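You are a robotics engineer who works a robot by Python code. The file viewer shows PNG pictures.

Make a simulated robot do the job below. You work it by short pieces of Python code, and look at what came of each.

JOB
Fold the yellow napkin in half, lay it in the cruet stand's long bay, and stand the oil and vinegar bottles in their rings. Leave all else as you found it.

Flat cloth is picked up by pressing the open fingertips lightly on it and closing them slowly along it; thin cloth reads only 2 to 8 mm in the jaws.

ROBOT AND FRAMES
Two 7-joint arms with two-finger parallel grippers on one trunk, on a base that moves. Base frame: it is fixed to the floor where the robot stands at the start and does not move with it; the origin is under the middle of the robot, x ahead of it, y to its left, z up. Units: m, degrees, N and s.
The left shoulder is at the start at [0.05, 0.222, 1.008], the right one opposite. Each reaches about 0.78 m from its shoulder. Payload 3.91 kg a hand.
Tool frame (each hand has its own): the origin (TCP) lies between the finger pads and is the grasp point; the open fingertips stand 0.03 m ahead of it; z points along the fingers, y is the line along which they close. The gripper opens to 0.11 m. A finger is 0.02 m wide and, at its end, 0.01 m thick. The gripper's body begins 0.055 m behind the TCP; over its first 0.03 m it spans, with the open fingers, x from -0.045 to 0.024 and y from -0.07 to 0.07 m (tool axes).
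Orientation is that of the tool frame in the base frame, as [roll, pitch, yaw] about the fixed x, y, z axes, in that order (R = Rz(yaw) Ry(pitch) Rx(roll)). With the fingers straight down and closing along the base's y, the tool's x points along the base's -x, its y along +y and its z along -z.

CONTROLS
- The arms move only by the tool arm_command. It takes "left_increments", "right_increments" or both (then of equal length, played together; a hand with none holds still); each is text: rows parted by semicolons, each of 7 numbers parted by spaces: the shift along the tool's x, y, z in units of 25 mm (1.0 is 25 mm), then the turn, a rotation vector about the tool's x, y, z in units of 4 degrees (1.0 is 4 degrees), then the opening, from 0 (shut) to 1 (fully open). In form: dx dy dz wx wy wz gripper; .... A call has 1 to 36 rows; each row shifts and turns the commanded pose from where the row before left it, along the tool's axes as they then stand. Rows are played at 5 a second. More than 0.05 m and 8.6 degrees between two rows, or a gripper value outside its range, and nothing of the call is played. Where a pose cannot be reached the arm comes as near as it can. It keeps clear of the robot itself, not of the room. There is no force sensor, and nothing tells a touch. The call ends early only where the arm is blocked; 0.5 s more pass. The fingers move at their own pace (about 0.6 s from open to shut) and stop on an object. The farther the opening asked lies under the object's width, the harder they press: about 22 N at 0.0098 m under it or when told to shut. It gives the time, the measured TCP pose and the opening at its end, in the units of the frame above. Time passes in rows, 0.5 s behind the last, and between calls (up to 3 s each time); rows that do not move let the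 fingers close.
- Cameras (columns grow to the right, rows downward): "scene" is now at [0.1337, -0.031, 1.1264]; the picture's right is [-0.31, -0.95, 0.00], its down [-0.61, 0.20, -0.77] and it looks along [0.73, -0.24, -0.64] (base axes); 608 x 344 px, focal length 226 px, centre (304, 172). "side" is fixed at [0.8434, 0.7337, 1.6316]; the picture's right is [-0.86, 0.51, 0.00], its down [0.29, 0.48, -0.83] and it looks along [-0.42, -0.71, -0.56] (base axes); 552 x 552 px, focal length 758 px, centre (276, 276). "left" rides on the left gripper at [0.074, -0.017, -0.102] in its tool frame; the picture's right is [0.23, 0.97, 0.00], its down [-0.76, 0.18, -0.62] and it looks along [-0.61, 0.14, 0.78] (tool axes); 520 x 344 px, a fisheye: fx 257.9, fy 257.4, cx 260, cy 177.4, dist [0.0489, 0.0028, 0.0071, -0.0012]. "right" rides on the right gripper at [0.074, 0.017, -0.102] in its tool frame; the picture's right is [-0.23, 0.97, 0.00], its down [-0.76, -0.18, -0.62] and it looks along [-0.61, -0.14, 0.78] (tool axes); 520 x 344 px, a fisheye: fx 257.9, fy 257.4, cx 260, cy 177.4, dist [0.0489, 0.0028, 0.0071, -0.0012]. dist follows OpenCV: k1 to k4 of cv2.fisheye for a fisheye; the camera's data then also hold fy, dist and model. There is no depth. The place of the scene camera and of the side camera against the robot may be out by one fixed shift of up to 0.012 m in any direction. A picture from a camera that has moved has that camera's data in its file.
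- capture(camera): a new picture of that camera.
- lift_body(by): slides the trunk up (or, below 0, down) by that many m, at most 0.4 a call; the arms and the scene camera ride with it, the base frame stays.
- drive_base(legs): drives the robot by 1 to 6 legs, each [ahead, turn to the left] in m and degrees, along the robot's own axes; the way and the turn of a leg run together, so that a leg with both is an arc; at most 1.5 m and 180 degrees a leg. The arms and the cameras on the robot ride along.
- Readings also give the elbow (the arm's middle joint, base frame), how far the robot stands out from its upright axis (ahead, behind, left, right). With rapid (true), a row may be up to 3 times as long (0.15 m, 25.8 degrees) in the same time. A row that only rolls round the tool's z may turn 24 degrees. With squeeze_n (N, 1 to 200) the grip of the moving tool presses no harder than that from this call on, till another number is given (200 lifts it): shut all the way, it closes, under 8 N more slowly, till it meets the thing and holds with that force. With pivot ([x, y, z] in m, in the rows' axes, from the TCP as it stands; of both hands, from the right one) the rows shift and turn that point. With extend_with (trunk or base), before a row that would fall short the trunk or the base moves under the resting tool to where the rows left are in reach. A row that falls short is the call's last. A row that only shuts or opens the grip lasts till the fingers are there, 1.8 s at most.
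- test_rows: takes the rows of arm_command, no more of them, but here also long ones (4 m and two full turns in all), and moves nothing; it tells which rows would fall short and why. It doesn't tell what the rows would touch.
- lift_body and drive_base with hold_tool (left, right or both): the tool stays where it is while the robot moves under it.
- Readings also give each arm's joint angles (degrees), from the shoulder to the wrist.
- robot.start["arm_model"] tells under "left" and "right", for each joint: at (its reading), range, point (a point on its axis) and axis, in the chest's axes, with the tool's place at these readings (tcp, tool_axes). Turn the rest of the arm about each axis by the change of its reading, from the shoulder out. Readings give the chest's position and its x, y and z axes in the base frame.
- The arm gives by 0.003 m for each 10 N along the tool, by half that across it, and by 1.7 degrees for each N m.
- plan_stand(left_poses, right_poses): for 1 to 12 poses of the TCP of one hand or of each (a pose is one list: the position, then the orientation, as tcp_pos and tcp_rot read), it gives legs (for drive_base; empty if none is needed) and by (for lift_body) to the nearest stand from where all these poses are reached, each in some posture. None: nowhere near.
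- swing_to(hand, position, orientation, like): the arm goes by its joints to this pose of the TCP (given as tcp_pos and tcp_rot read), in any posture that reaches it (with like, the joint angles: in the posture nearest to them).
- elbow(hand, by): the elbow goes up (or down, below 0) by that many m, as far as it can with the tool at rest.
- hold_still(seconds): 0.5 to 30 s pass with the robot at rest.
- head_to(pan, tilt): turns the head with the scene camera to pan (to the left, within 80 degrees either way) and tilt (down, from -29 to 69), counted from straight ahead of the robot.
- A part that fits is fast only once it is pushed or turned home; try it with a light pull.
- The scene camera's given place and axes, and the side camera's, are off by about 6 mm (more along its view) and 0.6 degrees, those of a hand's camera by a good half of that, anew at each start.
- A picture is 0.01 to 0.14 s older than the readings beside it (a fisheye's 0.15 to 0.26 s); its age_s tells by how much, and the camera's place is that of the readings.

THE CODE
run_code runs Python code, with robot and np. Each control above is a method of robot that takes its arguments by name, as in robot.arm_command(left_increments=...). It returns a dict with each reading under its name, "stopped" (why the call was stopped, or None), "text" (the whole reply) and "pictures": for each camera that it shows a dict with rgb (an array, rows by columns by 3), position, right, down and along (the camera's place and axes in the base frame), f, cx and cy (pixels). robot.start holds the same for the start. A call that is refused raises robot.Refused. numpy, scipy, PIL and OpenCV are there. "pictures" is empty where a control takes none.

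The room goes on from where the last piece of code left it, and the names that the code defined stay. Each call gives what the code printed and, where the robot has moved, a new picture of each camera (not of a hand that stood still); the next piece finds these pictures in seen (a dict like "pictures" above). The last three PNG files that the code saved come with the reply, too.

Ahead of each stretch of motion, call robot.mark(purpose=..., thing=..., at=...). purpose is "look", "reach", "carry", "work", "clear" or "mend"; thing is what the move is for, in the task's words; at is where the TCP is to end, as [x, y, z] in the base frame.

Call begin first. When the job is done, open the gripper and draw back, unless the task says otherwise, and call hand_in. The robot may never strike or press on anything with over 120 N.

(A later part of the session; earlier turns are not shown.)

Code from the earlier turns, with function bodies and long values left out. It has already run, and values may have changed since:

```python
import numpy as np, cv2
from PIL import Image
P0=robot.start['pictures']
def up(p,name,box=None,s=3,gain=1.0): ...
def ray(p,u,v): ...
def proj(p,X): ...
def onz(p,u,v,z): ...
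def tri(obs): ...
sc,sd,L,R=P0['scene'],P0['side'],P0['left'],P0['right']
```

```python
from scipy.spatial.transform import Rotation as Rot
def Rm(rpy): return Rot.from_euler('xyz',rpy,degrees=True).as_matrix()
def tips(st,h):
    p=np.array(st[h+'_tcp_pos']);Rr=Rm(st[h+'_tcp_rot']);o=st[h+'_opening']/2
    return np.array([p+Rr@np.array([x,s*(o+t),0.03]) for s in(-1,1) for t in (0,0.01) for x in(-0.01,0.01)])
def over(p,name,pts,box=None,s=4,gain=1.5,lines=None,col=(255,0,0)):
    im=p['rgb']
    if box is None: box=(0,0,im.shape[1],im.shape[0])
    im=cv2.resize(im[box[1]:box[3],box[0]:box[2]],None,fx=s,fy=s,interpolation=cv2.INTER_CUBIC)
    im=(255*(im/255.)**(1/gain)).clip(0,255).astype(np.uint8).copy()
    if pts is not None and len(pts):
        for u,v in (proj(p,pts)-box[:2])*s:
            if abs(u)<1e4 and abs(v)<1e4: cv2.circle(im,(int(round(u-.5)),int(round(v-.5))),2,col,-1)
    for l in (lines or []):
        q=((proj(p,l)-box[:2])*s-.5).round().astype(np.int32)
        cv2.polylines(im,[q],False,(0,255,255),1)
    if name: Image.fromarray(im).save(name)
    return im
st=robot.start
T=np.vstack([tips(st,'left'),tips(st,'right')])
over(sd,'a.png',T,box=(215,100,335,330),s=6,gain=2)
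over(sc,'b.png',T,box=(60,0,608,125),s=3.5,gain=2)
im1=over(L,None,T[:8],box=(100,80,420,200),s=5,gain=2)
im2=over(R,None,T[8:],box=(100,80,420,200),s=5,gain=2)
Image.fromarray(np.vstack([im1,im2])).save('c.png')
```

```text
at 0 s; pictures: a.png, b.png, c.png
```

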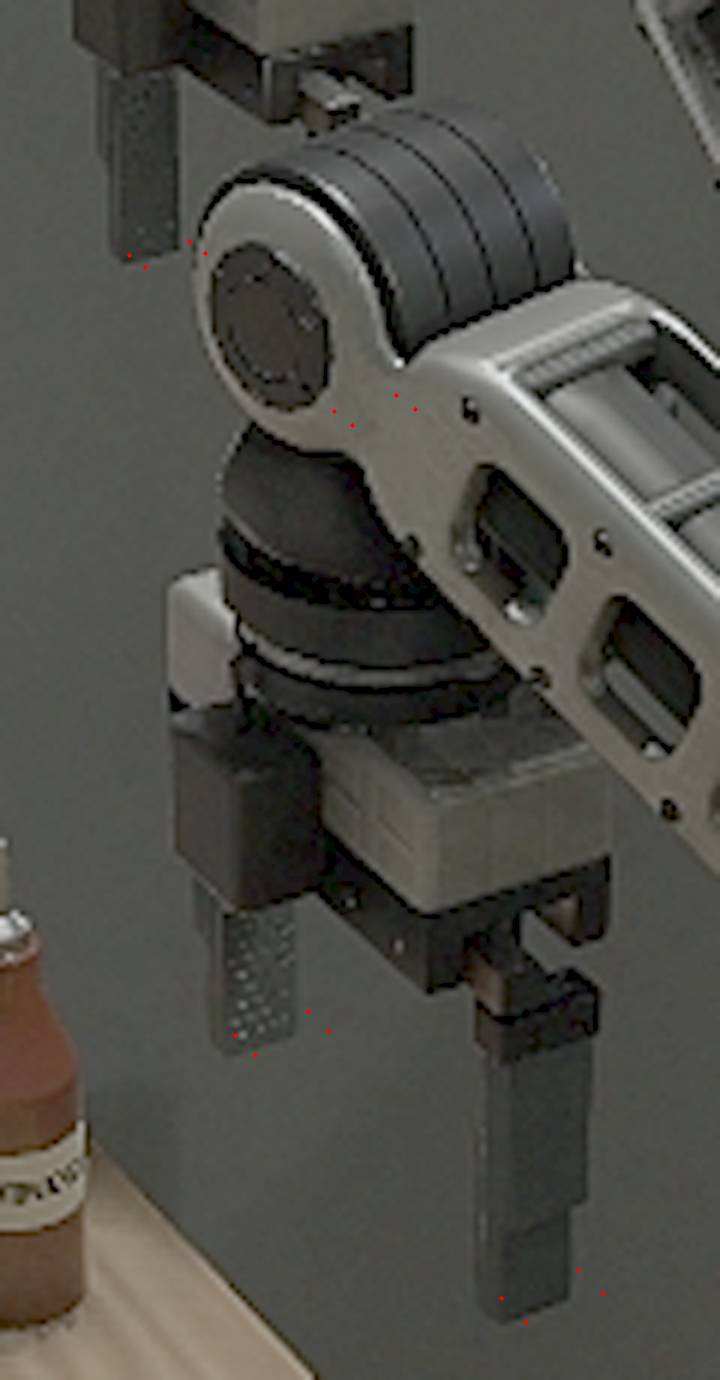

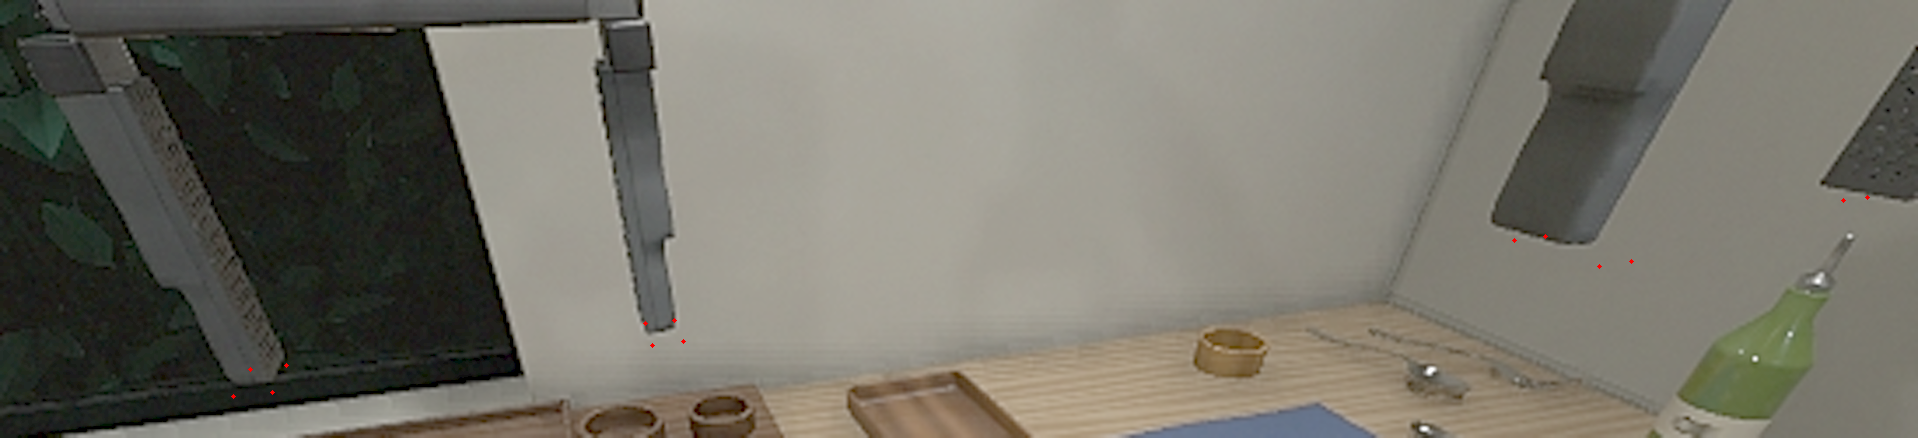

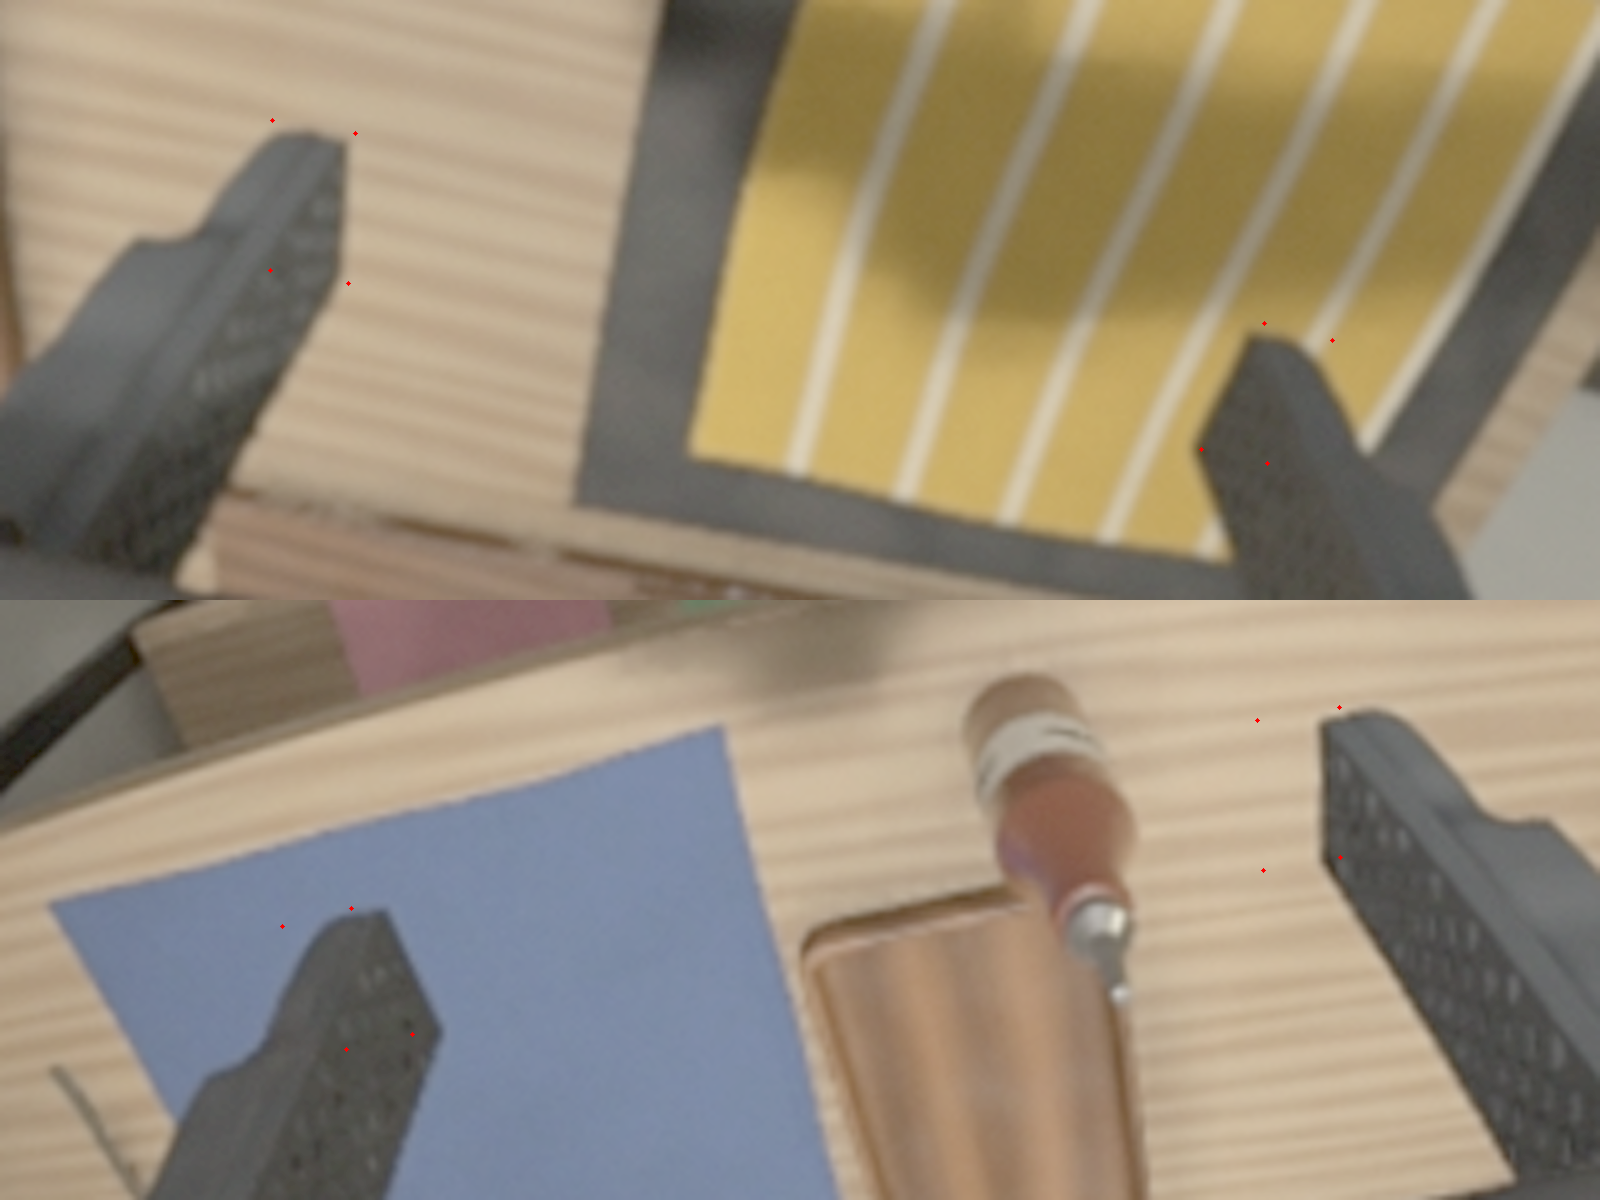

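```python
from scipy.optimize import least_squares
CAMS=['scene','side','left','right']
for k in CAMS: P0[k]['cam']=k
CORR={k:np.zeros(6) for k in CAMS}
def cor(p,c=None):
    c=CORR[p['cam']] if c is None else c
    M=np.stack([p['right'],p['down'],p['along']],1)
    U,_,Vt=np.linalg.svd(M);M=U@Vt
    M2=M@Rot.from_rotvec(c[3:]).as_matrix()
    q=dict(p);q['position']=p['position']+M@c[:3];q['right'],q['down'],q['along']=M2.T
    return q
def toolpt(st,h,x,side,t=0,z=0.03):
    return np.array(st[h+'_tcp_pos'])+Rm(st[h+'_tcp_rot'])@np.array([x,side*(st[h+'_opening']/2+t),z])
w=0.009
KN=[] # (pic, u,v, X, sigma)
def c_(box,s,u,v): return box[0]+u/s,box[1]+v/s
for (pp,h,x,s_,t,box,s,u,v,sg) in [
 (L,'left',w,-1,0,(100,80),5,346,143,1),(L,'left',-w,-1,0,(100,80),5,339,274,1.5),(L,'left',w,1,0,(100,80),5,1253,333,1),(L,'left',-w,1,0,(100,80),5,1195,447,1),
 (R,'right',w,-1,0,(100,80),5,385,309,1),(R,'right',-w,-1,0,(100,80),5,443,430,1),(R,'right',w,1,0,(100,80),5,1319,120,1),(R,'right',-w,1,0,(100,80),5,1322,259,1),
 (sc,'left',w,1,0,(60,0),3.5,275,382,1),(sc,'left',-w,1,0,(60,0),3.5,287,360,1),(sc,'left',w,-1,0,(60,0),3.5,648,333,1),
 (sc,'right',-w,-1,0,(60,0),3.5,1820,183,1),(sc,'right',w,-1,0,(60,0),3.5,1910,201,1.5),(sc,'right',w,1,0,(60,0),3.5,1595,241,1.5),
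 (sd,'left',-w,-1,0,(215,100),6,227,1055,.7),(sd,'left',w,-1,0,(215,100),6,296,1036,.7),(sd,'left',-w,1,0.009,(215,100),6,503,1322,1),(sd,'left',w,1,0.009,(215,100),6,570,1299,1),
 (sd,'right',-w,-1,0,(215,100),6,121,263,.7),(sd,'right',w,-1,0,(215,100),6,178,251,.7)]:
    KN.append((pp,*c_(box,s,u,v),toolpt(st,h,x,s_,t),sg))
A8=lambda u,v:(sc,90+u/8,95+v/8); B7=lambda u,v:(sd,u/7,380+v/7)
PTS=dict(
 matNR=[(sc,775/3,747/3),(sd,763/2.5,961/2.5),(L,748/3,11/3),(R,1295/3,204/3)],
 napNR=[(sc,691/3,731/3),(sd,769/2.5,1011/2.5),(L,830/3,82/3),(R,1349/3,234/3)],
 napFR=[A8(1077,507),B7(1140,582),(L,100+688/5,80+456/5)],
 matFR=[A8(1194,428),B7(906,536),(L,100+575/5,80+503/5)],
 matNL=[(sc,16/3,964/3),(sd,1088/2.5,1321/2.5),(L,1340/3,227/3)],
 napNL=[(sc,151/3,875/3),(sd,1007/2.5,1284/2.5),(L,1275/3,242/3)],
 blueNR=[(sc,1580/3,505/3),(sd,373/2.5,553/2.5),(R,330/3,423/3)],
 blueNL=[(sc,1280/3,587/3),(R,100+724/5,80+124/5)],
 blueFR=[(sc,1310/3,346/3),(sd,50/2.5,639/2.5)],
 vintip=[(sc,1188/3,379/3),(sd,200+118/8,180+480/8),(R,100+1121/5,80+396/5)],
 oiltip=[(sc,1765/3,201/3),(sd,190/2.5,318/2.5),(R,124/3,735/3)],
 standNR=[A8(1582,297),B7(595,131)],
 bayNR=[A8(1083,357),B7(862,598)],
 bayFR=[A8(1056,152),B7(92,922)],
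 pinkNR=[(sc,1357/3,805/3),(R,494/3,224/3)],
 greenNL=[(sc,1029/3,927/3),(R,865/3,128/3)],
 tealNR=[(sc,945/3,944/3),(R,944/3,124/3)],
)
FLAT={'matNR':0.001,'matFR':0.001,'matNL':0.001,'blueNR':0.002,'blueNL':0.002,'blueFR':0.002}
def BA(verbose=True):
    names=list(PTS)
    X0=np.array([tri([(cor(p),u,v) for p,u,v in PTS[n]])[0] for n in names])
    def res(x):
        C={k:x[6*i:6*i+6] for i,k in enumerate(CAMS)}; zt=x[24]; X=x[25:].reshape(-1,3); r=[]
        cache={}
        def cp(p):
            if id(p) not in cache: cache[id(p)]=cor(p,C[p['cam']])
            return cache[id(p)]
        for k in CAMS:
            sp,sr=(0.007,0.5) if k in('scene','side') else (0.003,0.3)
            r+=list(C[k][:3]/sp)+list(C[k][3:]/np.radians(sr))
        for p,u,v,Xk,sg in KN: r+=list((proj(cp(p),Xk)[0]-[u,v])/sg)
        for n,Xn in zip(names,X):
            for p,u,v in PTS[n]: r+=list((proj(cp(p),Xn)[0]-[u,v])/(0.5 if p['cam'] in('scene','side') else 0.7))
            if n in FLAT: r.append((Xn[2]-zt-FLAT[n])/0.001)
        return np.array(r)
    s=least_squares(res,np.r_[np.concatenate([CORR[k] for k in CAMS]),0.8,X0.ravel()],loss='soft_l1',x_scale='jac')
    for i,k in enumerate(CAMS): CORR[k]=s.x[6*i:6*i+6]
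    cov=np.linalg.inv(s.jac.T@s.jac);sg=np.sqrt(np.diag(cov))
    X=dict(zip(names,s.x[25:].reshape(-1,3)))
    if verbose:
        print('cost',s.cost,'ztable',s.x[24],sg[24])
        for k in CAMS: print(k,CORR[k][:3],np.degrees(CORR[k][3:]))
        for i,n in enumerate(names): print(n,X[n],sg[25+3*i:28+3*i],[np.round(proj(cor(p),X[n])[0]-[u,v],1).tolist() for p,u,v in PTS[n]])
        print([np.round(proj(cor(p),Xk)[0]-[u,v],1).tolist() for p,u,v,Xk,_ in KN])
    return X
X=BA()
```

```text
cost 17.976802758046517 ztable 0.7991839746795941 0.0012137801111134936
scene [ 0.004   0.0053 -0.0042] [-0.0659 -0.2251  0.1595]
side [ 0.0023 -0.0045  0.0017] [-0.2159  0.2187  0.0884]
left [ 0.0011 -0.0001 -0.0009] [ 0.0012  0.0246 -0.134 ]
right [-0.0063 -0.      0.0036] [-0.069   0.2257  0.1536]
matNR [ 0.3352 -0.0234  0.8006] [0.0009 0.0008 0.0013] [[-0.1, 0.2], [-0.4, 0.2], [-0.3, -0.4], [0.4, -0.0]]
napNR [0.3573 0.0179 0.8023] [0.001  0.0008 0.0014] [[-0.1, 0.4], [-0.5, -0.1], [-0.1, -0.2], [0.6, 0.3]]
napFR [0.5988 0.0132 0.803 ] [0.0014 0.001  0.0014] [[0.0, 0.1], [-0.1, -0.1], [0.2, -0.0]]
matFR [ 0.6342 -0.0244  0.8003] [0.0015 0.0012 0.0013] [[0.0, 0.2], [0.3, 0.2], [-0.9, 1.0]]
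matNL [0.3362 0.2957 0.8   ] [0.0012 0.0014 0.0012] [[0.2, -0.2], [0.2, 0.0], [0.9, -0.1]]
napNL [0.3595 0.2571 0.8029] [0.0012 0.0013 0.0013] [[0.1, -0.0], [0.2, -0.0], [-0.0, 0.2]]
blueNR [ 0.3456 -0.634   0.8007] [0.0014 0.0026 0.0015] [[-0.2, -0.2], [0.2, -0.2], [-0.2, 0.0]]
blueNL [ 0.3458 -0.3576  0.8016] [0.0013 0.0016 0.0015] [[-0.4, 0.1], [-0.6, -0.1]]
blueFR [ 0.6249 -0.6383  0.801 ] [0.0019 0.0029 0.0015] [[0.0, -0.2], [0.1, 0.0]]
vintip [ 0.3703 -0.2587  0.9592] [0.0009 0.0014 0.001 ] [[0.8, 0.1], [-0.3, 0.2], [1.2, 0.0]]
oiltip [ 0.4308 -0.7883  0.9799] [0.0015 0.0033 0.0014] [[0.1, 0.2], [0.0, 0.0], [0.0, 0.4]]
standNR [ 0.6527 -0.1584  0.8136] [0.0015 0.0015 0.0017] [[0.0, -0.1], [0.0, 0.0]]
bayNR [0.6531 0.0046 0.8212] [0.0015 0.0013 0.0016] [[-0.1, 0.2], [-0.1, -0.1]]
bayFR [0.8053 0.0057 0.8217] [0.0019 0.0016 0.0019] [[-0.1, 0.2], [-0.1, -0.1]]
pinkNR [ 0.345  -0.6787  0.3123] [0.0038 0.0086 0.0122] [[-0.1, -0.1], [-0.2, -0.4]]
greenNL [ 0.3464 -0.2334  0.3198] [0.0032 0.0025 0.0102] [[-0.0, -0.0], [-0.1, -0.1]]
tealNR [ 0.362 -0.144  0.309] [0.0037 0.002  0.0114] [[0.1, 0.1], [0.2, 0.5]]
[[0.7, 0.1], [0.8, 0.7], [-0.5, -0.1], [-0.1, -0.4], [0.6, 0.2], [0.0, -0.6], [-0.9, 0.2], [-1.1, -0.2], [-0.2, -1.1], [-0.1, -1.4], [-0.6, -0.1], [0.5, 0.3], [-1.3, -0.4], [0.5, -0.1], [0.9, 0.2], [0.4, -0.3], [-0.5, -0.1], [-0.1, -0.5], [0.1, 0.1], [-0.4, -0.1]]
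at 0 s; pictures: none, as the robot has not moved
```

```python
scc,sdc,Lc,Rc=[cor(p) for p in (sc,sd,L,R)]
def ortho(p,z,xr,yr,res=0.0005,gain=1.5,grid=0.05):
    xs=np.arange(xr[1],xr[0],-res);ys=np.arange(yr[1],yr[0],-res)
    G=np.stack(np.meshgrid(xs,ys,indexing='ij'),-1);G=np.concatenate([G,np.full(G.shape[:2]+(1,),z)],-1)
    uv=(proj(p,G.reshape(-1,3))-0.5).reshape(len(xs),len(ys),2).astype(np.float32)
    im=cv2.remap(p['rgb'],uv[...,0],uv[...,1],cv2.INTER_CUBIC)
    im=(255*(im/255.)**(1/gain)).astype(np.uint8).copy()
    if grid:
        ov=im.copy()
        for x in np.arange(np.ceil(xr[0]/grid)*grid,xr[1],grid):
            r=int(round((xr[1]-x)/res));cv2.line(ov,(0,r),(im.shape[1],r),(0,255,255),1);cv2.putText(im,'%.2f'%x,(2,r-2),0,0.45,(255,255,255),1);cv2.putText(ov,'%.2f'%x,(2,r-2),0,0.45,(255,255,255),1)
        for y in np.arange(np.ceil(yr[0]/grid)*grid,yr[1],grid):
            c=int(round((yr[1]-y)/res));cv2.line(ov,(c,0),(c,im.shape[0]),(0,255,255),1);cv2.putText(im,'%.2f'%y,(c+2,12),0,0.45,(255,255,255),1);cv2.putText(ov,'%.2f'%y,(c+2,12),0,0.45,(255,255,255),1)
        im=cv2.addWeighted(im,.65,ov,.35,0)
    return im
Image.fromarray(ortho(scc,0.802,(0.28,0.9),(-1.0,0.38),res=0.0008)).save('a.png')
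Image.fromarray(ortho(sdc,0.830,(0.63,0.83),(-0.19,0.05),res=0.0002,grid=0.02,gain=2)).save('b.png')
for n,(u,v) in dict(bayNL=(68,522),bayFL=(232,266),bayNLin=(100,508)).items(): print(n,onz(scc,90+u/8,95+v/8,0.8215))
print('napFL',onz(scc,325/3,537/3,0.803))
im1=over(sdc,None,None,box=(55,115,115,215),s=10,gain=2); im2=over(sdc,None,None,box=(190,230,250,330),s=10,gain=2)
Image.fromarray(np.hstack([im1,im2])).save('c.png')
```

```text
bayNL [0.6552 0.28   0.8215]
bayFL [0.8075 0.2775 0.8215]
bayNLin [0.66   0.2737 0.8215]
napFL [0.6022 0.2553 0.803 ]
at 0 s; pictures: a.png, b.png, c.png
```

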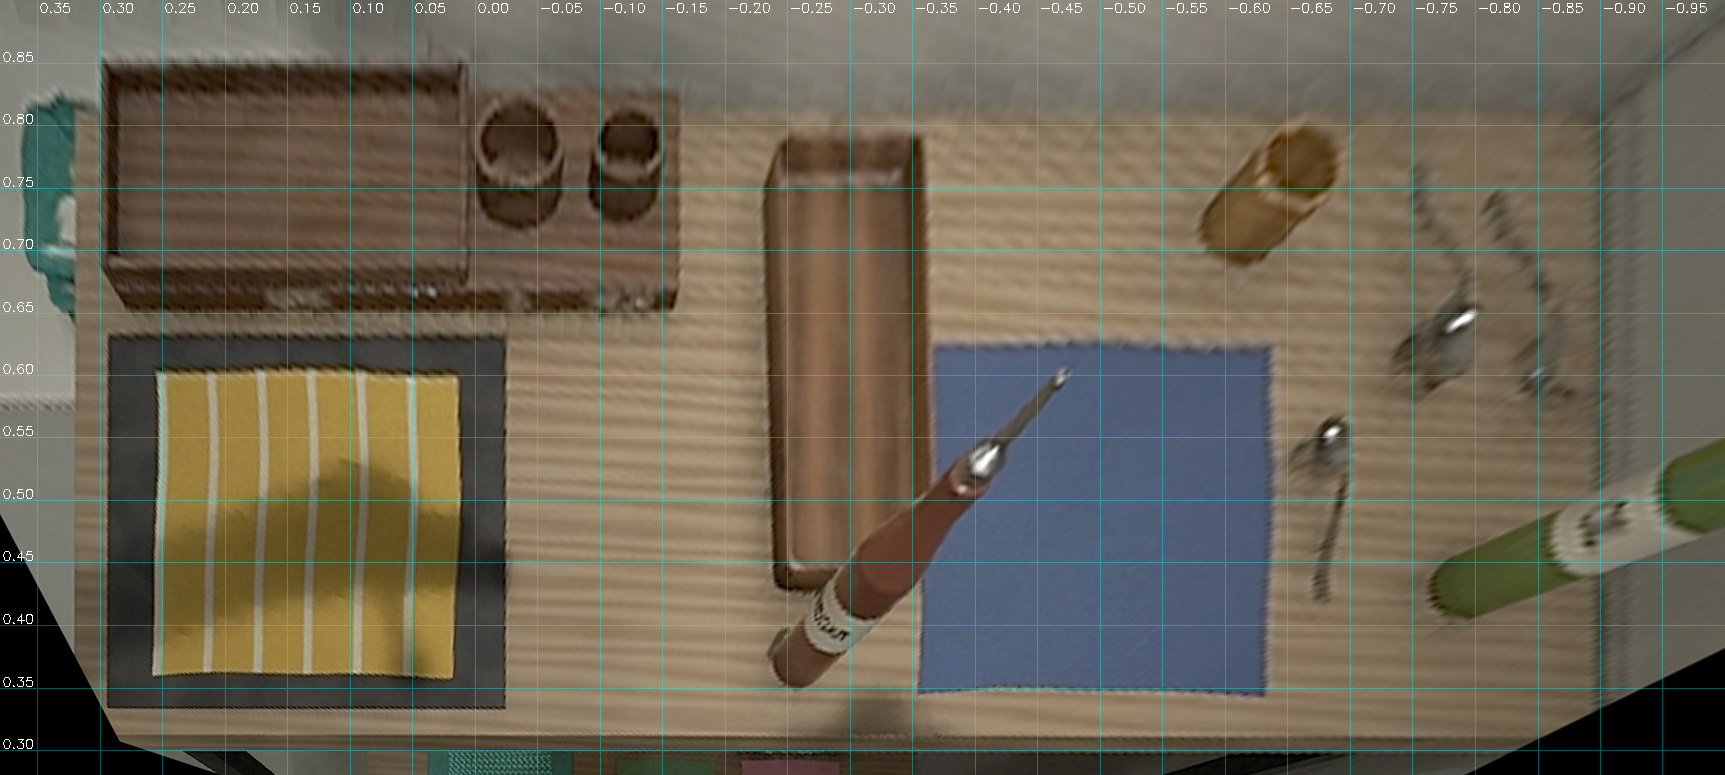

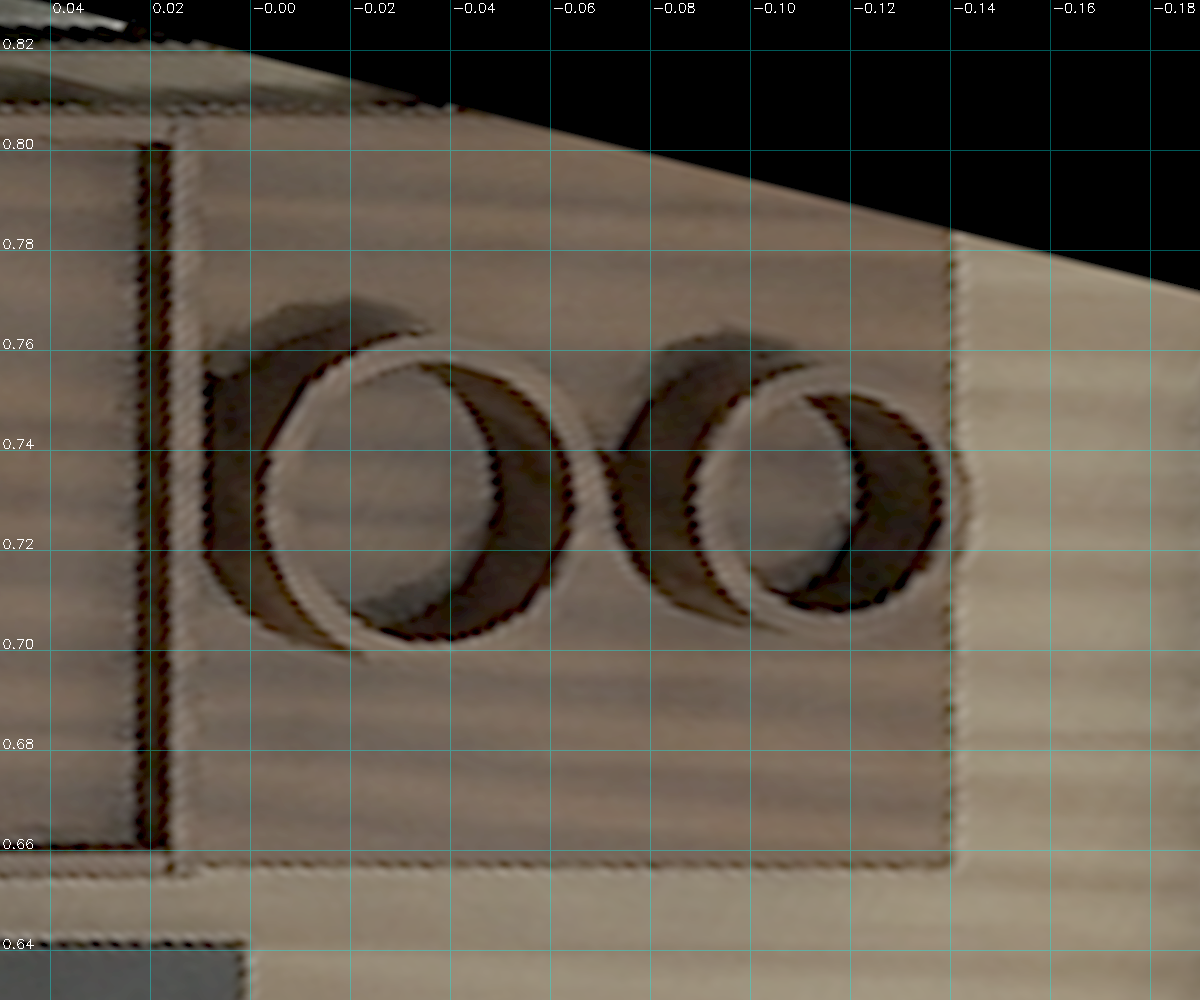

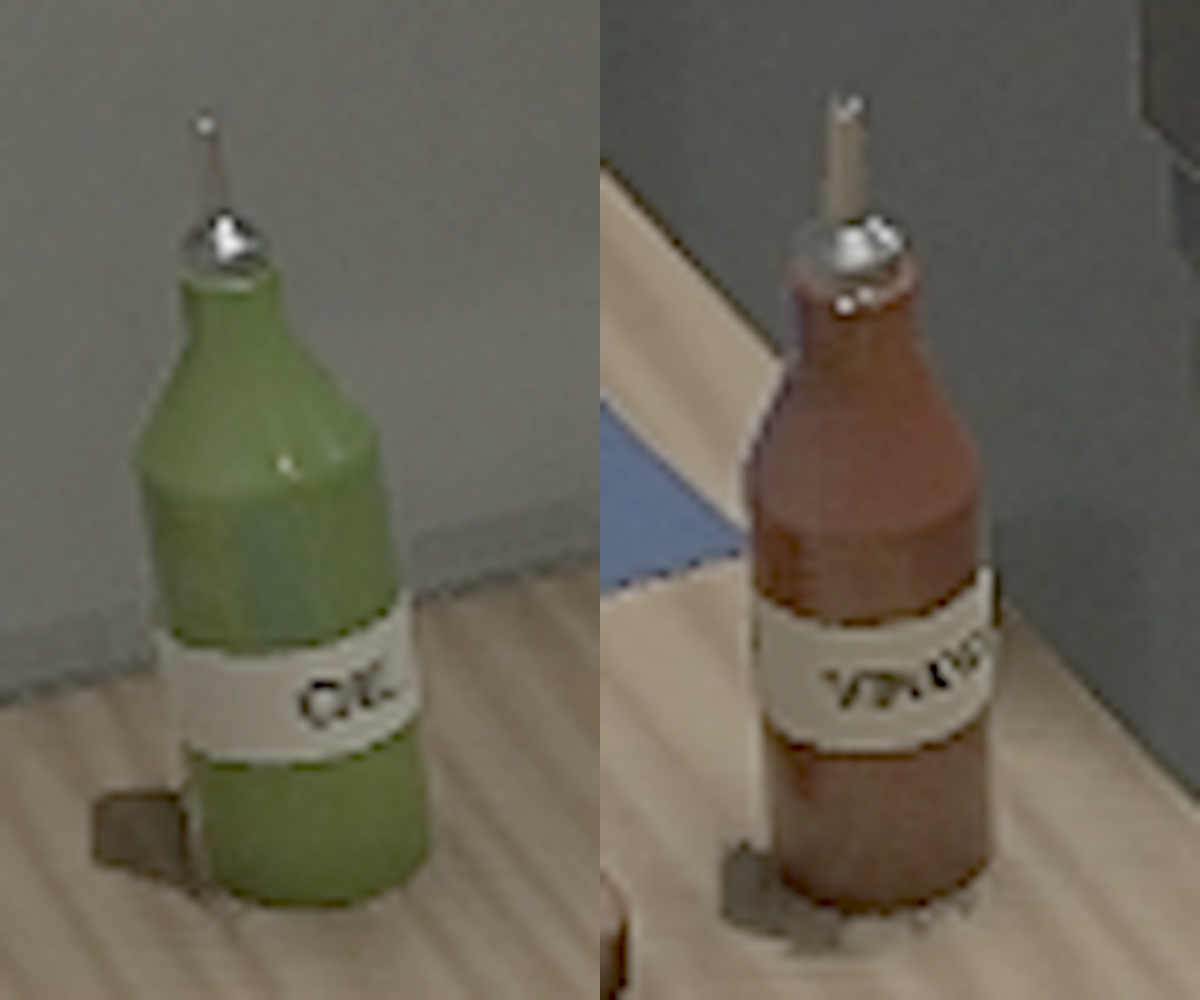

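```python
over(sdc,'a.png',None,box=(330,290,552,552),s=5,gain=2.2)
def sym(a,b):
    def f(x): return np.r_[proj(sdc,[x[0],-x[1],x[2]])[0]-a,proj(sdc,[x[0],x[1],x[2]])[0]-b]
    s=least_squares(f,[0.1,0.15,0.5]);return s.x,s.fun
print(sym(np.array([1030,920])/2.5,np.array([1243,1112])/2.5))
print(sym(np.array([953,1035])/2.5,np.array([1158,1237])/2.5))
print(sym(np.array([973,1093])/2.5,np.array([1177,1302])/2.5))
for z in (0.1,0.15,0.2): print(onz(sdc,1050/2.5,1215/2.5,z),onz(sdc,1040/2.5,1152/2.5,z+0.08))
AM=robot.start['arm_model']
def fk(h,q,chest=(np.array([0,0,1.0083]),np.eye(3)),full=False):
    m=AM[h];Rr=np.eye(3);t=np.zeros(3);pts=[]
    for i in range(7):
        p=np.array(m['point'][i]);a=np.array(m['axis'][i]);a=a/np.linalg.norm(a)
        pts.append(Rr@p+t)
        Ri=Rot.from_rotvec(a*np.radians(q[i]-m['at'][i])).as_matrix()
        t=t+Rr@(p-Ri@p);Rr=Rr@Ri
    P=chest[0]+chest[1]@(Rr@np.array(m['tcp'])+t);M=chest[1]@Rr@np.array(m['tool_axes']).T
    if full: return P,M,np.array([chest[0]+chest[1]@p for p in pts])
    return P,M
def ik(h,P,M,q0,chest=(np.array([0,0,1.0083]),np.eye(3)),wq=1e-4):
    lo,hi=np.array(AM[h]['range'],float).T
    q0=np.clip(q0,lo+1.01,hi-1.01)
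    def f(q):
        p,m=fk(h,q,chest);return np.r_[(p-P)*10,Rot.from_matrix(m@M.T).as_rotvec()*2,wq*(q-q0)]
    s=least_squares(f,q0,bounds=(lo+1,hi-1));return s.x,np.linalg.norm(s.fun[:3])/10,np.degrees(np.linalg.norm(s.fun[3:6])/2)
print(fk('left',st['left_joint angles']))
```

```text
(array([0.0131, 0.1197, 0.6178]), array([-0.1068,  0.1191,  0.0949, -0.1059]))
(array([0.0787, 0.1211, 0.5231]), array([ 0.4821, -0.4785, -0.4289,  0.4256]))
(array([0.046 , 0.1254, 0.4332]), array([ 0.1506, -0.146 , -0.1341,  0.13  ]))
[-0.1374 -0.1891  0.1   ] [-0.1292 -0.2081  0.18  ]
[-0.1056 -0.1591  0.15  ] [-0.0959 -0.1758  0.23  ]
[-0.0737 -0.1291  0.2   ] [-0.0626 -0.1435  0.28  ]
(array([0.4036, 0.0075, 1.0548]), array([[-1.    , -0.0007, -0.0003],
       [-0.0007,  1.    , -0.001 ],
       [ 0.0003, -0.001 , -1.    ]]))
at 0 s; pictures: a.png
```

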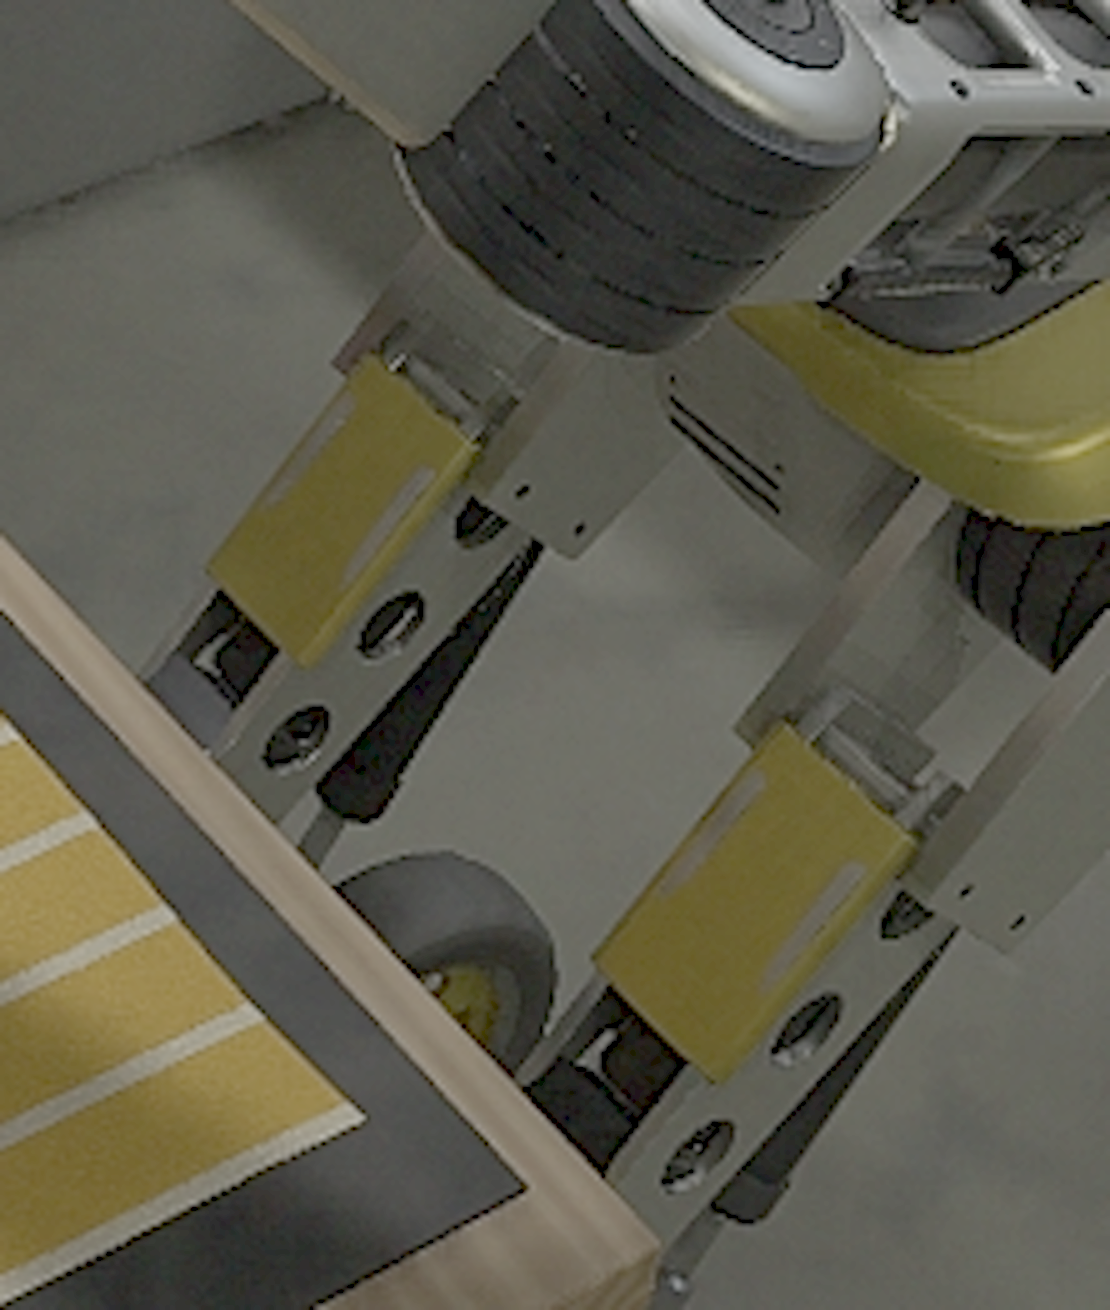

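```python
from scipy.spatial.transform import Slerp
from scipy.interpolate import CubicSpline, PchipInterpolator
def pose(st,h): return np.array(st[h+'_tcp_pos'],float),Rm(st[h+'_tcp_rot'])
def rpy(M): return Rot.from_matrix(M).as_euler('xyz',degrees=True)
DOWN=Rm([180,0,180])
def Rz(a): return Rot.from_euler('z',a,degrees=True).as_matrix()
def Ry(a): return Rot.from_euler('y',a,degrees=True).as_matrix()
def Rx(a): return Rot.from_euler('x',a,degrees=True).as_matrix()
def rows(start,seq):
    p,M=start[:2];out=[]
    for P,N,g in seq:
        d=M.T@(P-p)/0.025;w=np.degrees(Rot.from_matrix(M.T@N).as_rotvec())/4
        out.append(' '.join('%.4f'%x for x in (*d,*w,g)));p,M=P,N
    return '; '.join(out)
def napM(h,th=0,inward=True):
    s=(1 if h=='left' else -1)*(1 if inward else -1)
    return Ry(-th)@Rz(90*s)@DOWN
def tipP(tip,M): return np.array(tip)-M[:,2]*0.03
print(napM('left',45),napM('right',45))
for inw in (True,False):
    sq={}
    for h,y in (('left',0.243),('right',0.029)):
        M=napM(h,0,inw)
        sq[h]=[(tipP([0.48,y,0.9],M),M,0.4),(tipP([0.48,y,0.802],M),M,0.4),(tipP([0.48,y,0.94],M),M,0)]
        M=napM(h,45,inw);sq[h]+=[(tipP([0.68,y+.006,0.93],M),M,0),(tipP([0.775,y+.006,0.92],M),M,0)]
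    r=robot.test_rows(left_increments=rows(pose(st,'left'),sq['left']),right_increments=rows(pose(st,'right'),sq['right']))
    print(r['text'])
def plist(P,M): return [*map(float,P),*map(float,rpy(M))]
sq={}
for h,y in (('left',0.243),('right',0.029)):
    M=napM(h,0);M2=napM(h,45)
    sq[h]=[plist(tipP([0.48,y,0.802],M),M),plist(tipP([0.78,y+.006,0.92],M2),M2),plist(tipP([0.695,y+.006,0.825],M2),M2)]
print(robot.plan_stand(left_poses=sq['left'],right_poses=sq['right'])['text'])
```

```text
[[-0.     -0.7071  0.7071]
 [-1.      0.      0.    ]
 [-0.     -0.7071 -0.7071]] [[-0.      0.7071  0.7071]
 [ 1.      0.      0.    ]
 [-0.      0.7071 -0.7071]]
right hand would fall short: row 1, 2, 3, 4, 5 (row 1: joint 2 at its end (1 is at the shoulder); short by 0.179 m and 37.0 degrees; no clear posture reaches the last pose from here; it does with the base 0.1 m ahead and 0.0 to the left and the trunk moved by 0.15; with extend_with the robot looks for a place from which the rows are in reach)
left hand would fall short: row 1, 2, 3, 4, 5 (row 1: joint 6, 7 at its end (1 is at the shoulder); short by 0.111 m and 36.0 degrees; another posture of the arm reaches the last pose; with extend_with the robot looks for a place from which the rows are in reach)
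right hand would fall short: row 1, 2, 3, 4, 5 (row 1: joint 2 at its end (1 is at the shoulder); short by 0.179 m and 37.0 degrees; no clear posture reaches the last pose from here; it does with the base 0.1 m ahead and 0.0 to the left and the trunk moved by 0.15; with extend_with the robot looks for a place from which the rows are in reach)
legs: None
by: None
at 0 s; pictures: scene, side
```

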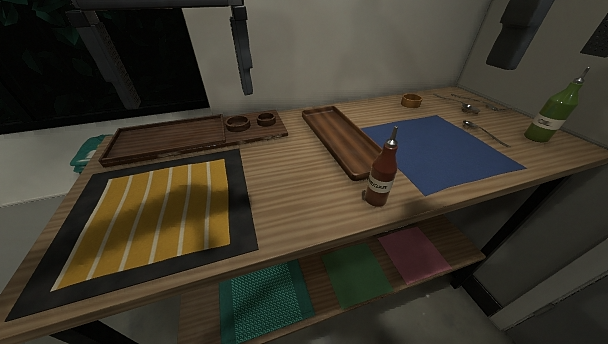

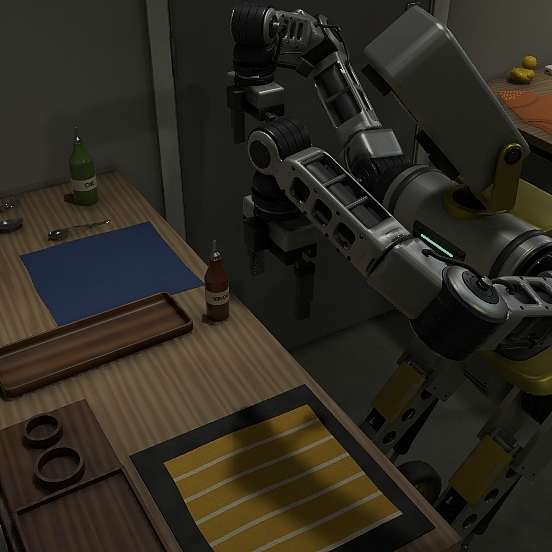

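```python
print('L only',robot.plan_stand(left_poses=sq['left'])['text'])
print('R only',robot.plan_stand(right_poses=sq['right'])['text'])
for i in range(3):
    print(i,robot.plan_stand(left_poses=[sq['left'][i]],right_poses=[sq['right'][i]])['text'].replace('\n',' '))
    print(i,'R',robot.plan_stand(right_poses=[sq['right'][i]])['text'].replace('\n',' '))
# fast analytic-ish kinematics
def rod(a,t):
    K=np.array([[0,-a[2],a[1]],[a[2],0,-a[0]],[-a[1],a[0],0]]);return np.eye(3)+np.sin(t)*K+(1-np.cos(t))*K@K
AX={h:np.array(AM[h]['axis'])/np.linalg.norm(AM[h]['axis'],axis=1)[:,None] for h in AM}
PT={h:np.array(AM[h]['point']) for h in AM}
def fkJ(h,q,ch):
    m=AM[h];Rr=ch[1].copy();t=ch[0].copy();pts=[];ax=[]
    for i in range(7):
        p=PT[h][i];a=AX[h][i];pts.append(Rr@p+t);ax.append(Rr@a)
        Ri=rod(a,np.radians(q[i]-m['at'][i]));t=t+Rr@(p-Ri@p);Rr=Rr@Ri
    P=Rr@np.array(m['tcp'])+t;M=Rr@np.array(m['tool_axes']).T;pts=np.array(pts);ax=np.array(ax)
    return P,M,np.vstack([np.cross(ax,P-pts).T,ax.T]),pts
def ik2(h,P,M,q0,ch,it=60,mg=3):
    lo,hi=np.array(AM[h]['range'],float).T;q=np.array(q0,float)
    for k in range(it):
        p,m,J,pts=fkJ(h,q,ch);e=np.r_[P-p,Rot.from_matrix(M@m.T).as_rotvec()*0.2];J=J.copy();J[3:]*=0.2
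        if np.linalg.norm(e)<1e-4:break
        e=e*min(1,0.06/np.linalg.norm(e));act=np.ones(7,bool)
        for _ in range(3):
            Ja=J*act;dq=np.degrees(Ja.T@np.linalg.solve(Ja@Ja.T+2e-4*np.eye(6),e))
            bad=((q+dq<lo+mg)&(dq<0)&(q<lo+mg+.01))|((q+dq>hi-mg)&(dq>0)&(q>hi-mg-.01))
            if not bad.any():break
            act&=~bad
        q=np.clip(q+dq,lo+mg,hi-mg)
    p,m,J,pts=fkJ(h,q,ch)
    return q,np.linalg.norm(P-p)+0.2*np.linalg.norm(Rot.from_matrix(M@m.T).as_rotvec()),pts
def chest(x,y,hd,dz): return np.array([x,y,1.0083+dz]),Rz(hd)
def napseq(h,th=45):
    y={'left':0.243,'right':0.029}[h];o=[]
    for tip,t in (([0.48,y,0.9],0),([0.48,y,0.802],0),([0.48,y,0.94],0),([0.63,y,0.95],th/2),([0.78,y+.006,0.92],th),([0.695,y+.006,0.825],th)):
        M=napM(h,t);o.append((tipP(tip,M),M))
    return o
import itertools
for (x,y,hd),dz in itertools.product([(0.1,0,0),(0.1,0.013,15),(0.1,0.02,25),(0.07,0.02,25),(0.08,0.06,10),(0.08,0.08,0),(0.08,0.13,0),(0.11,0.13,0)],(0.0,0.08,0.16)):
    ch=chest(x,y,hd,dz);s=''
    for h in ('left','right'):
        q=st[h+'_joint angles'];E=[]
        for P,M in napseq(h):
            q,e,pts=ik2(h,P,M,q,ch);E.append(int(e*1000))
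        s+=f' {h}{E}'
    print((x,y,hd,dz),s)
```

```text
L only legs: [[0.0, -30.0]]
by: 0.0
R only legs: [[0.0, -90.0], [-0.15, 0.0], [0.0, 120.0]]
by: 0.0
0 legs: [[0.0, -90.0], [-0.075, 0.0], [0.0, 90.0]] by: 0.0
0 R legs: [[0.0, -90.0], [-0.075, 0.0], [0.0, 90.0]] by: 0.0
1 legs: None by: None
1 R legs: [[0.0, 60.0]] by: 0.0
2 legs: [[0.0, -90.0], [-0.15, 0.0], [0.0, 90.0]] by: 0.0
2 R legs: [[0.0, -90.0], [-0.075, 0.0], [0.0, 105.0]] by: 0.0
(0.1, 0, 0, 0.0)  left[0, 0, 0, 0, 0, 0] right[138, 154, 140, 163, 218, 198]
(0.1, 0, 0, 0.08)  left[0, 0, 0, 0, 0, 0] right[149, 185, 142, 168, 236, 233]
(0.1, 0, 0, 0.16)  left[0, 0, 0, 0, 0, 0] right[177, 229, 161, 188, 266, 277]
(0.1, 0.013, 15, 0.0)  left[0, 0, 0, 0, 0, 0] right[25, 40, 27, 36, 75, 70]
(0.1, 0.013, 15, 0.08)  left[0, 0, 0, 0, 0, 0] right[35, 75, 27, 38, 96, 113]
(0.1, 0.013, 15, 0.16)  left[0, 0, 0, 0, 0, 0] right[66, 128, 48, 61, 134, 169]
(0.1, 0.02, 25, 0.0)  left[0, 0, 0, 0, 0, 0] right[0, 0, 0, 0, 0, 0]
(0.1, 0.02, 25, 0.08)  left[0, 0, 0, 0, 0, 0] right[0, 7, 0, 0, 4, 38]
(0.1, 0.02, 25, 0.16)  left[0, 0, 0, 0, 0, 0] right[0, 66, 0, 0, 49, 102]
(0.07, 0.02, 25, 0.0)  left[0, 0, 0, 0, 23, 0] right[0, 0, 0, 0, 0, 0]
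(0.07, 0.02, 25, 0.08)  left[0, 0, 0, 0, 29, 70] right[0, 4, 0, 0, 18, 43]
(0.07, 0.02, 25, 0.16)  left[0, 0, 0, 0, 29, 0] right[0, 64, 0, 0, 62, 106]
(0.08, 0.06, 10, 0.0)  left[0, 0, 0, 0, 0, 0] right[14, 30, 17, 36, 87, 70]
(0.08, 0.06, 10, 0.08)  left[0, 0, 0, 0, 0, 0] right[24, 65, 17, 38, 108, 113]
(0.08, 0.06, 10, 0.16)  left[0, 0, 0, 0, 0, 0] right[56, 119, 37, 61, 145, 169]
(0.08, 0.08, 0, 0.0)  left[0, 0, 0, 0, 0, 0] right[65, 80, 67, 97, 160, 131]
(0.08, 0.08, 0, 0.08)  left[0, 0, 0, 0, 0, 0] right[75, 114, 68, 100, 179, 170]
(0.08, 0.08, 0, 0.16)  left[0, 0, 0, 0, 0, 0] right[105, 163, 88, 122, 211, 220]
(0.08, 0.13, 0, 0.0)  left[0, 0, 0, 0, 0, 0] right[18, 33, 20, 52, 118, 87]
(0.08, 0.13, 0, 0.08)  left[0, 0, 0, 0, 0, 0] right[28, 69, 20, 55, 138, 129]
(0.08, 0.13, 0, 0.16)  left[0, 0, 0, 0, 0, 0] right[59, 122, 41, 78, 173, 182]
(0.11, 0.13, 0, 0.0)  left[0, 0, 0, 0, 0, 0] right[6, 22, 9, 36, 95, 70]
(0.11, 0.13, 0, 0.08)  left[0, 0, 0, 0, 0, 0] right[17, 59, 9, 38, 116, 114]
(0.11, 0.13, 0, 0.16)  left[0, 0, 0, 0, 0, 0] right[49, 113, 30, 61, 153, 169]
at 0 s; pictures: scene, side
```

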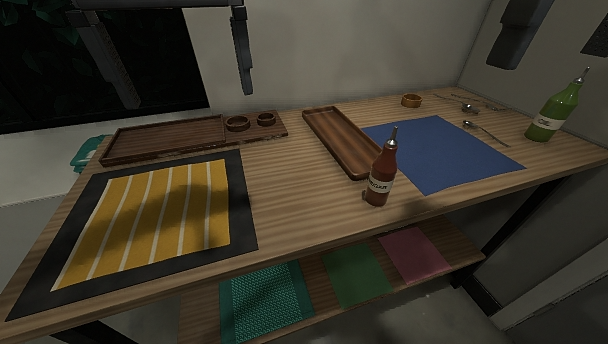

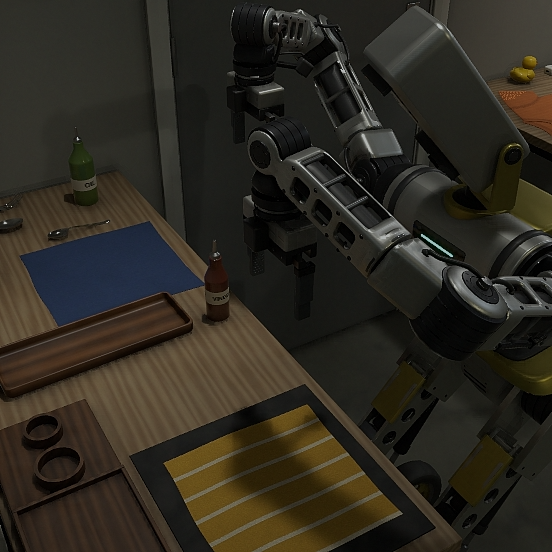

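```python
rng=np.random.default_rng(0)
def sols(h,P,M,ch,n=40):
    lo,hi=np.array(AM[h]['range'],float).T;o=[]
    for _ in range(n):
        q,e,pts=ik2(h,P,M,rng.uniform(lo,hi),ch,it=120)
        if e<1e-3:o.append((q,pts))
    return o
ch=chest(0.09,0.01,10,0.0)
P,M=napseq('right')[1]
for q,pts in sorted(sols('right',P,M,ch,80),key=lambda a:a[1][3][2]): print(q.round(0),pts[3].round(3))
print()
P,M=napseq('left')[1]
for q,pts in sorted(sols('left',P,M,ch,40),key=lambda a:a[1][3][2]): print(q.round(0),pts[3].round(3))
```

```text
[  70.   21.  -65.  107. -104.  112.   -0.] [ 0.46  -0.24   0.919]
[  71.   21.  -66.  107. -103.  111.    0.] [ 0.461 -0.242  0.923]
[  71.   21.  -66.  107. -103.  111.    0.] [ 0.461 -0.242  0.924]
[ 76.  23. -71. 107. -99. 106.   1.] [ 0.465 -0.249  0.945]
[ 78.  24. -74. 107. -97. 103.   1.] [ 0.467 -0.252  0.957]
[ 79.  24. -75. 107. -96. 103.   2.] [ 0.468 -0.253  0.962]
[ 80.  24. -76. 107. -96. 102.   2.] [ 0.468 -0.254  0.964]
[ 83.  25. -80. 107. -94.  99.   2.] [ 0.469 -0.256  0.98 ]
[ 96.  25. -94. 107. -85.  87.   2.] [ 0.469 -0.259  1.035]
[ 102.   24. -101.  107.  -81.   81.    1.] [ 0.466 -0.256  1.063]
[ 105.   24. -105.  107.  -79.   78.    1.] [ 0.463 -0.254  1.078]
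[ 107.   23. -106.  107.  -78.   77.    0.] [ 0.462 -0.253  1.083]
[ 107.   23. -107.  107.  -77.   76.    0.] [ 0.461 -0.252  1.086]
[ 109.   23. -109.  107.  -76.   75.   -0.] [ 0.459 -0.25   1.093]
[ 116.   20. -116.  107.  -71.   68.   -2.] [ 0.45  -0.24   1.123]
[ 124.   16. -126.  107.  -62.   60.   -6.] [ 0.434 -0.22   1.16 ]
[ 130.   10. -133.  107.  127.  -52.  168.] [ 0.416 -0.198  1.188]
[ 131.   10. -134.  107.  128.  -52.  167.] [ 0.414 -0.196  1.191]
[ 131.   10. -134.  107.  128.  -51.  167.] [ 0.413 -0.195  1.192]
[ 133.    7. -138.  107.  133.  -49.  164.] [ 0.404 -0.184  1.202]
[ 138.    1. -144.  107.  -36.   43.  -24.] [ 0.383 -0.157  1.22 ]

[  66.   37.  -57.  107.   76. -112.  142.] [0.298 0.442 0.919]
[  66.   37.  -57.  107.   76. -112.  142.] [0.298 0.442 0.919]
[  66.   37.  -57.  107.   76. -112.  142.] [0.298 0.443 0.92 ]
[  67.   38.  -58.  107.   77. -111.  142.] [0.298 0.444 0.922]
[ 73.  40. -66. 107. -99. 106. -37.] [0.297 0.454 0.947]
[ 78.  42. -72. 107. -96. 102. -36.] [0.296 0.458 0.965]
[ 96.  43. -95. 107. -86.  88. -36.] [0.294 0.464 1.031]
[ 101.   43. -101.  107.  -84.   84.  -37.] [0.293 0.462 1.048]
[-63. 142.  58. 107. -73.  71. -39.] [0.291 0.443 1.11 ]
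[-63. 142.  58. 107. -73.  71. -39.] [0.291 0.443 1.11 ]
[ 117.   38. -122.  107.  107.  -71.  141.] [0.291 0.442 1.112]
[-60. 144.  54. 107. 110. -68. 140.] [0.291 0.435 1.125]
[-60. 144.  54. 107. 110. -68. 140.] [0.291 0.435 1.125]
[-60. 144.  54. 107. 110. -68. 140.] [0.291 0.435 1.125]
[-60. 144.  54. 107. -70.  68. -41.] [0.291 0.435 1.125]
[-60. 144.  54. 107. -70.  68. -41.] [0.291 0.435 1.125]
[-60. 144.  54. 107. -70.  68. -41.] [0.291 0.435 1.125]
[ 133.   25. -144.  107.  -56.   54.  -48.] [0.29  0.39  1.182]
at 0 s; pictures: none, as the robot has not moved
```

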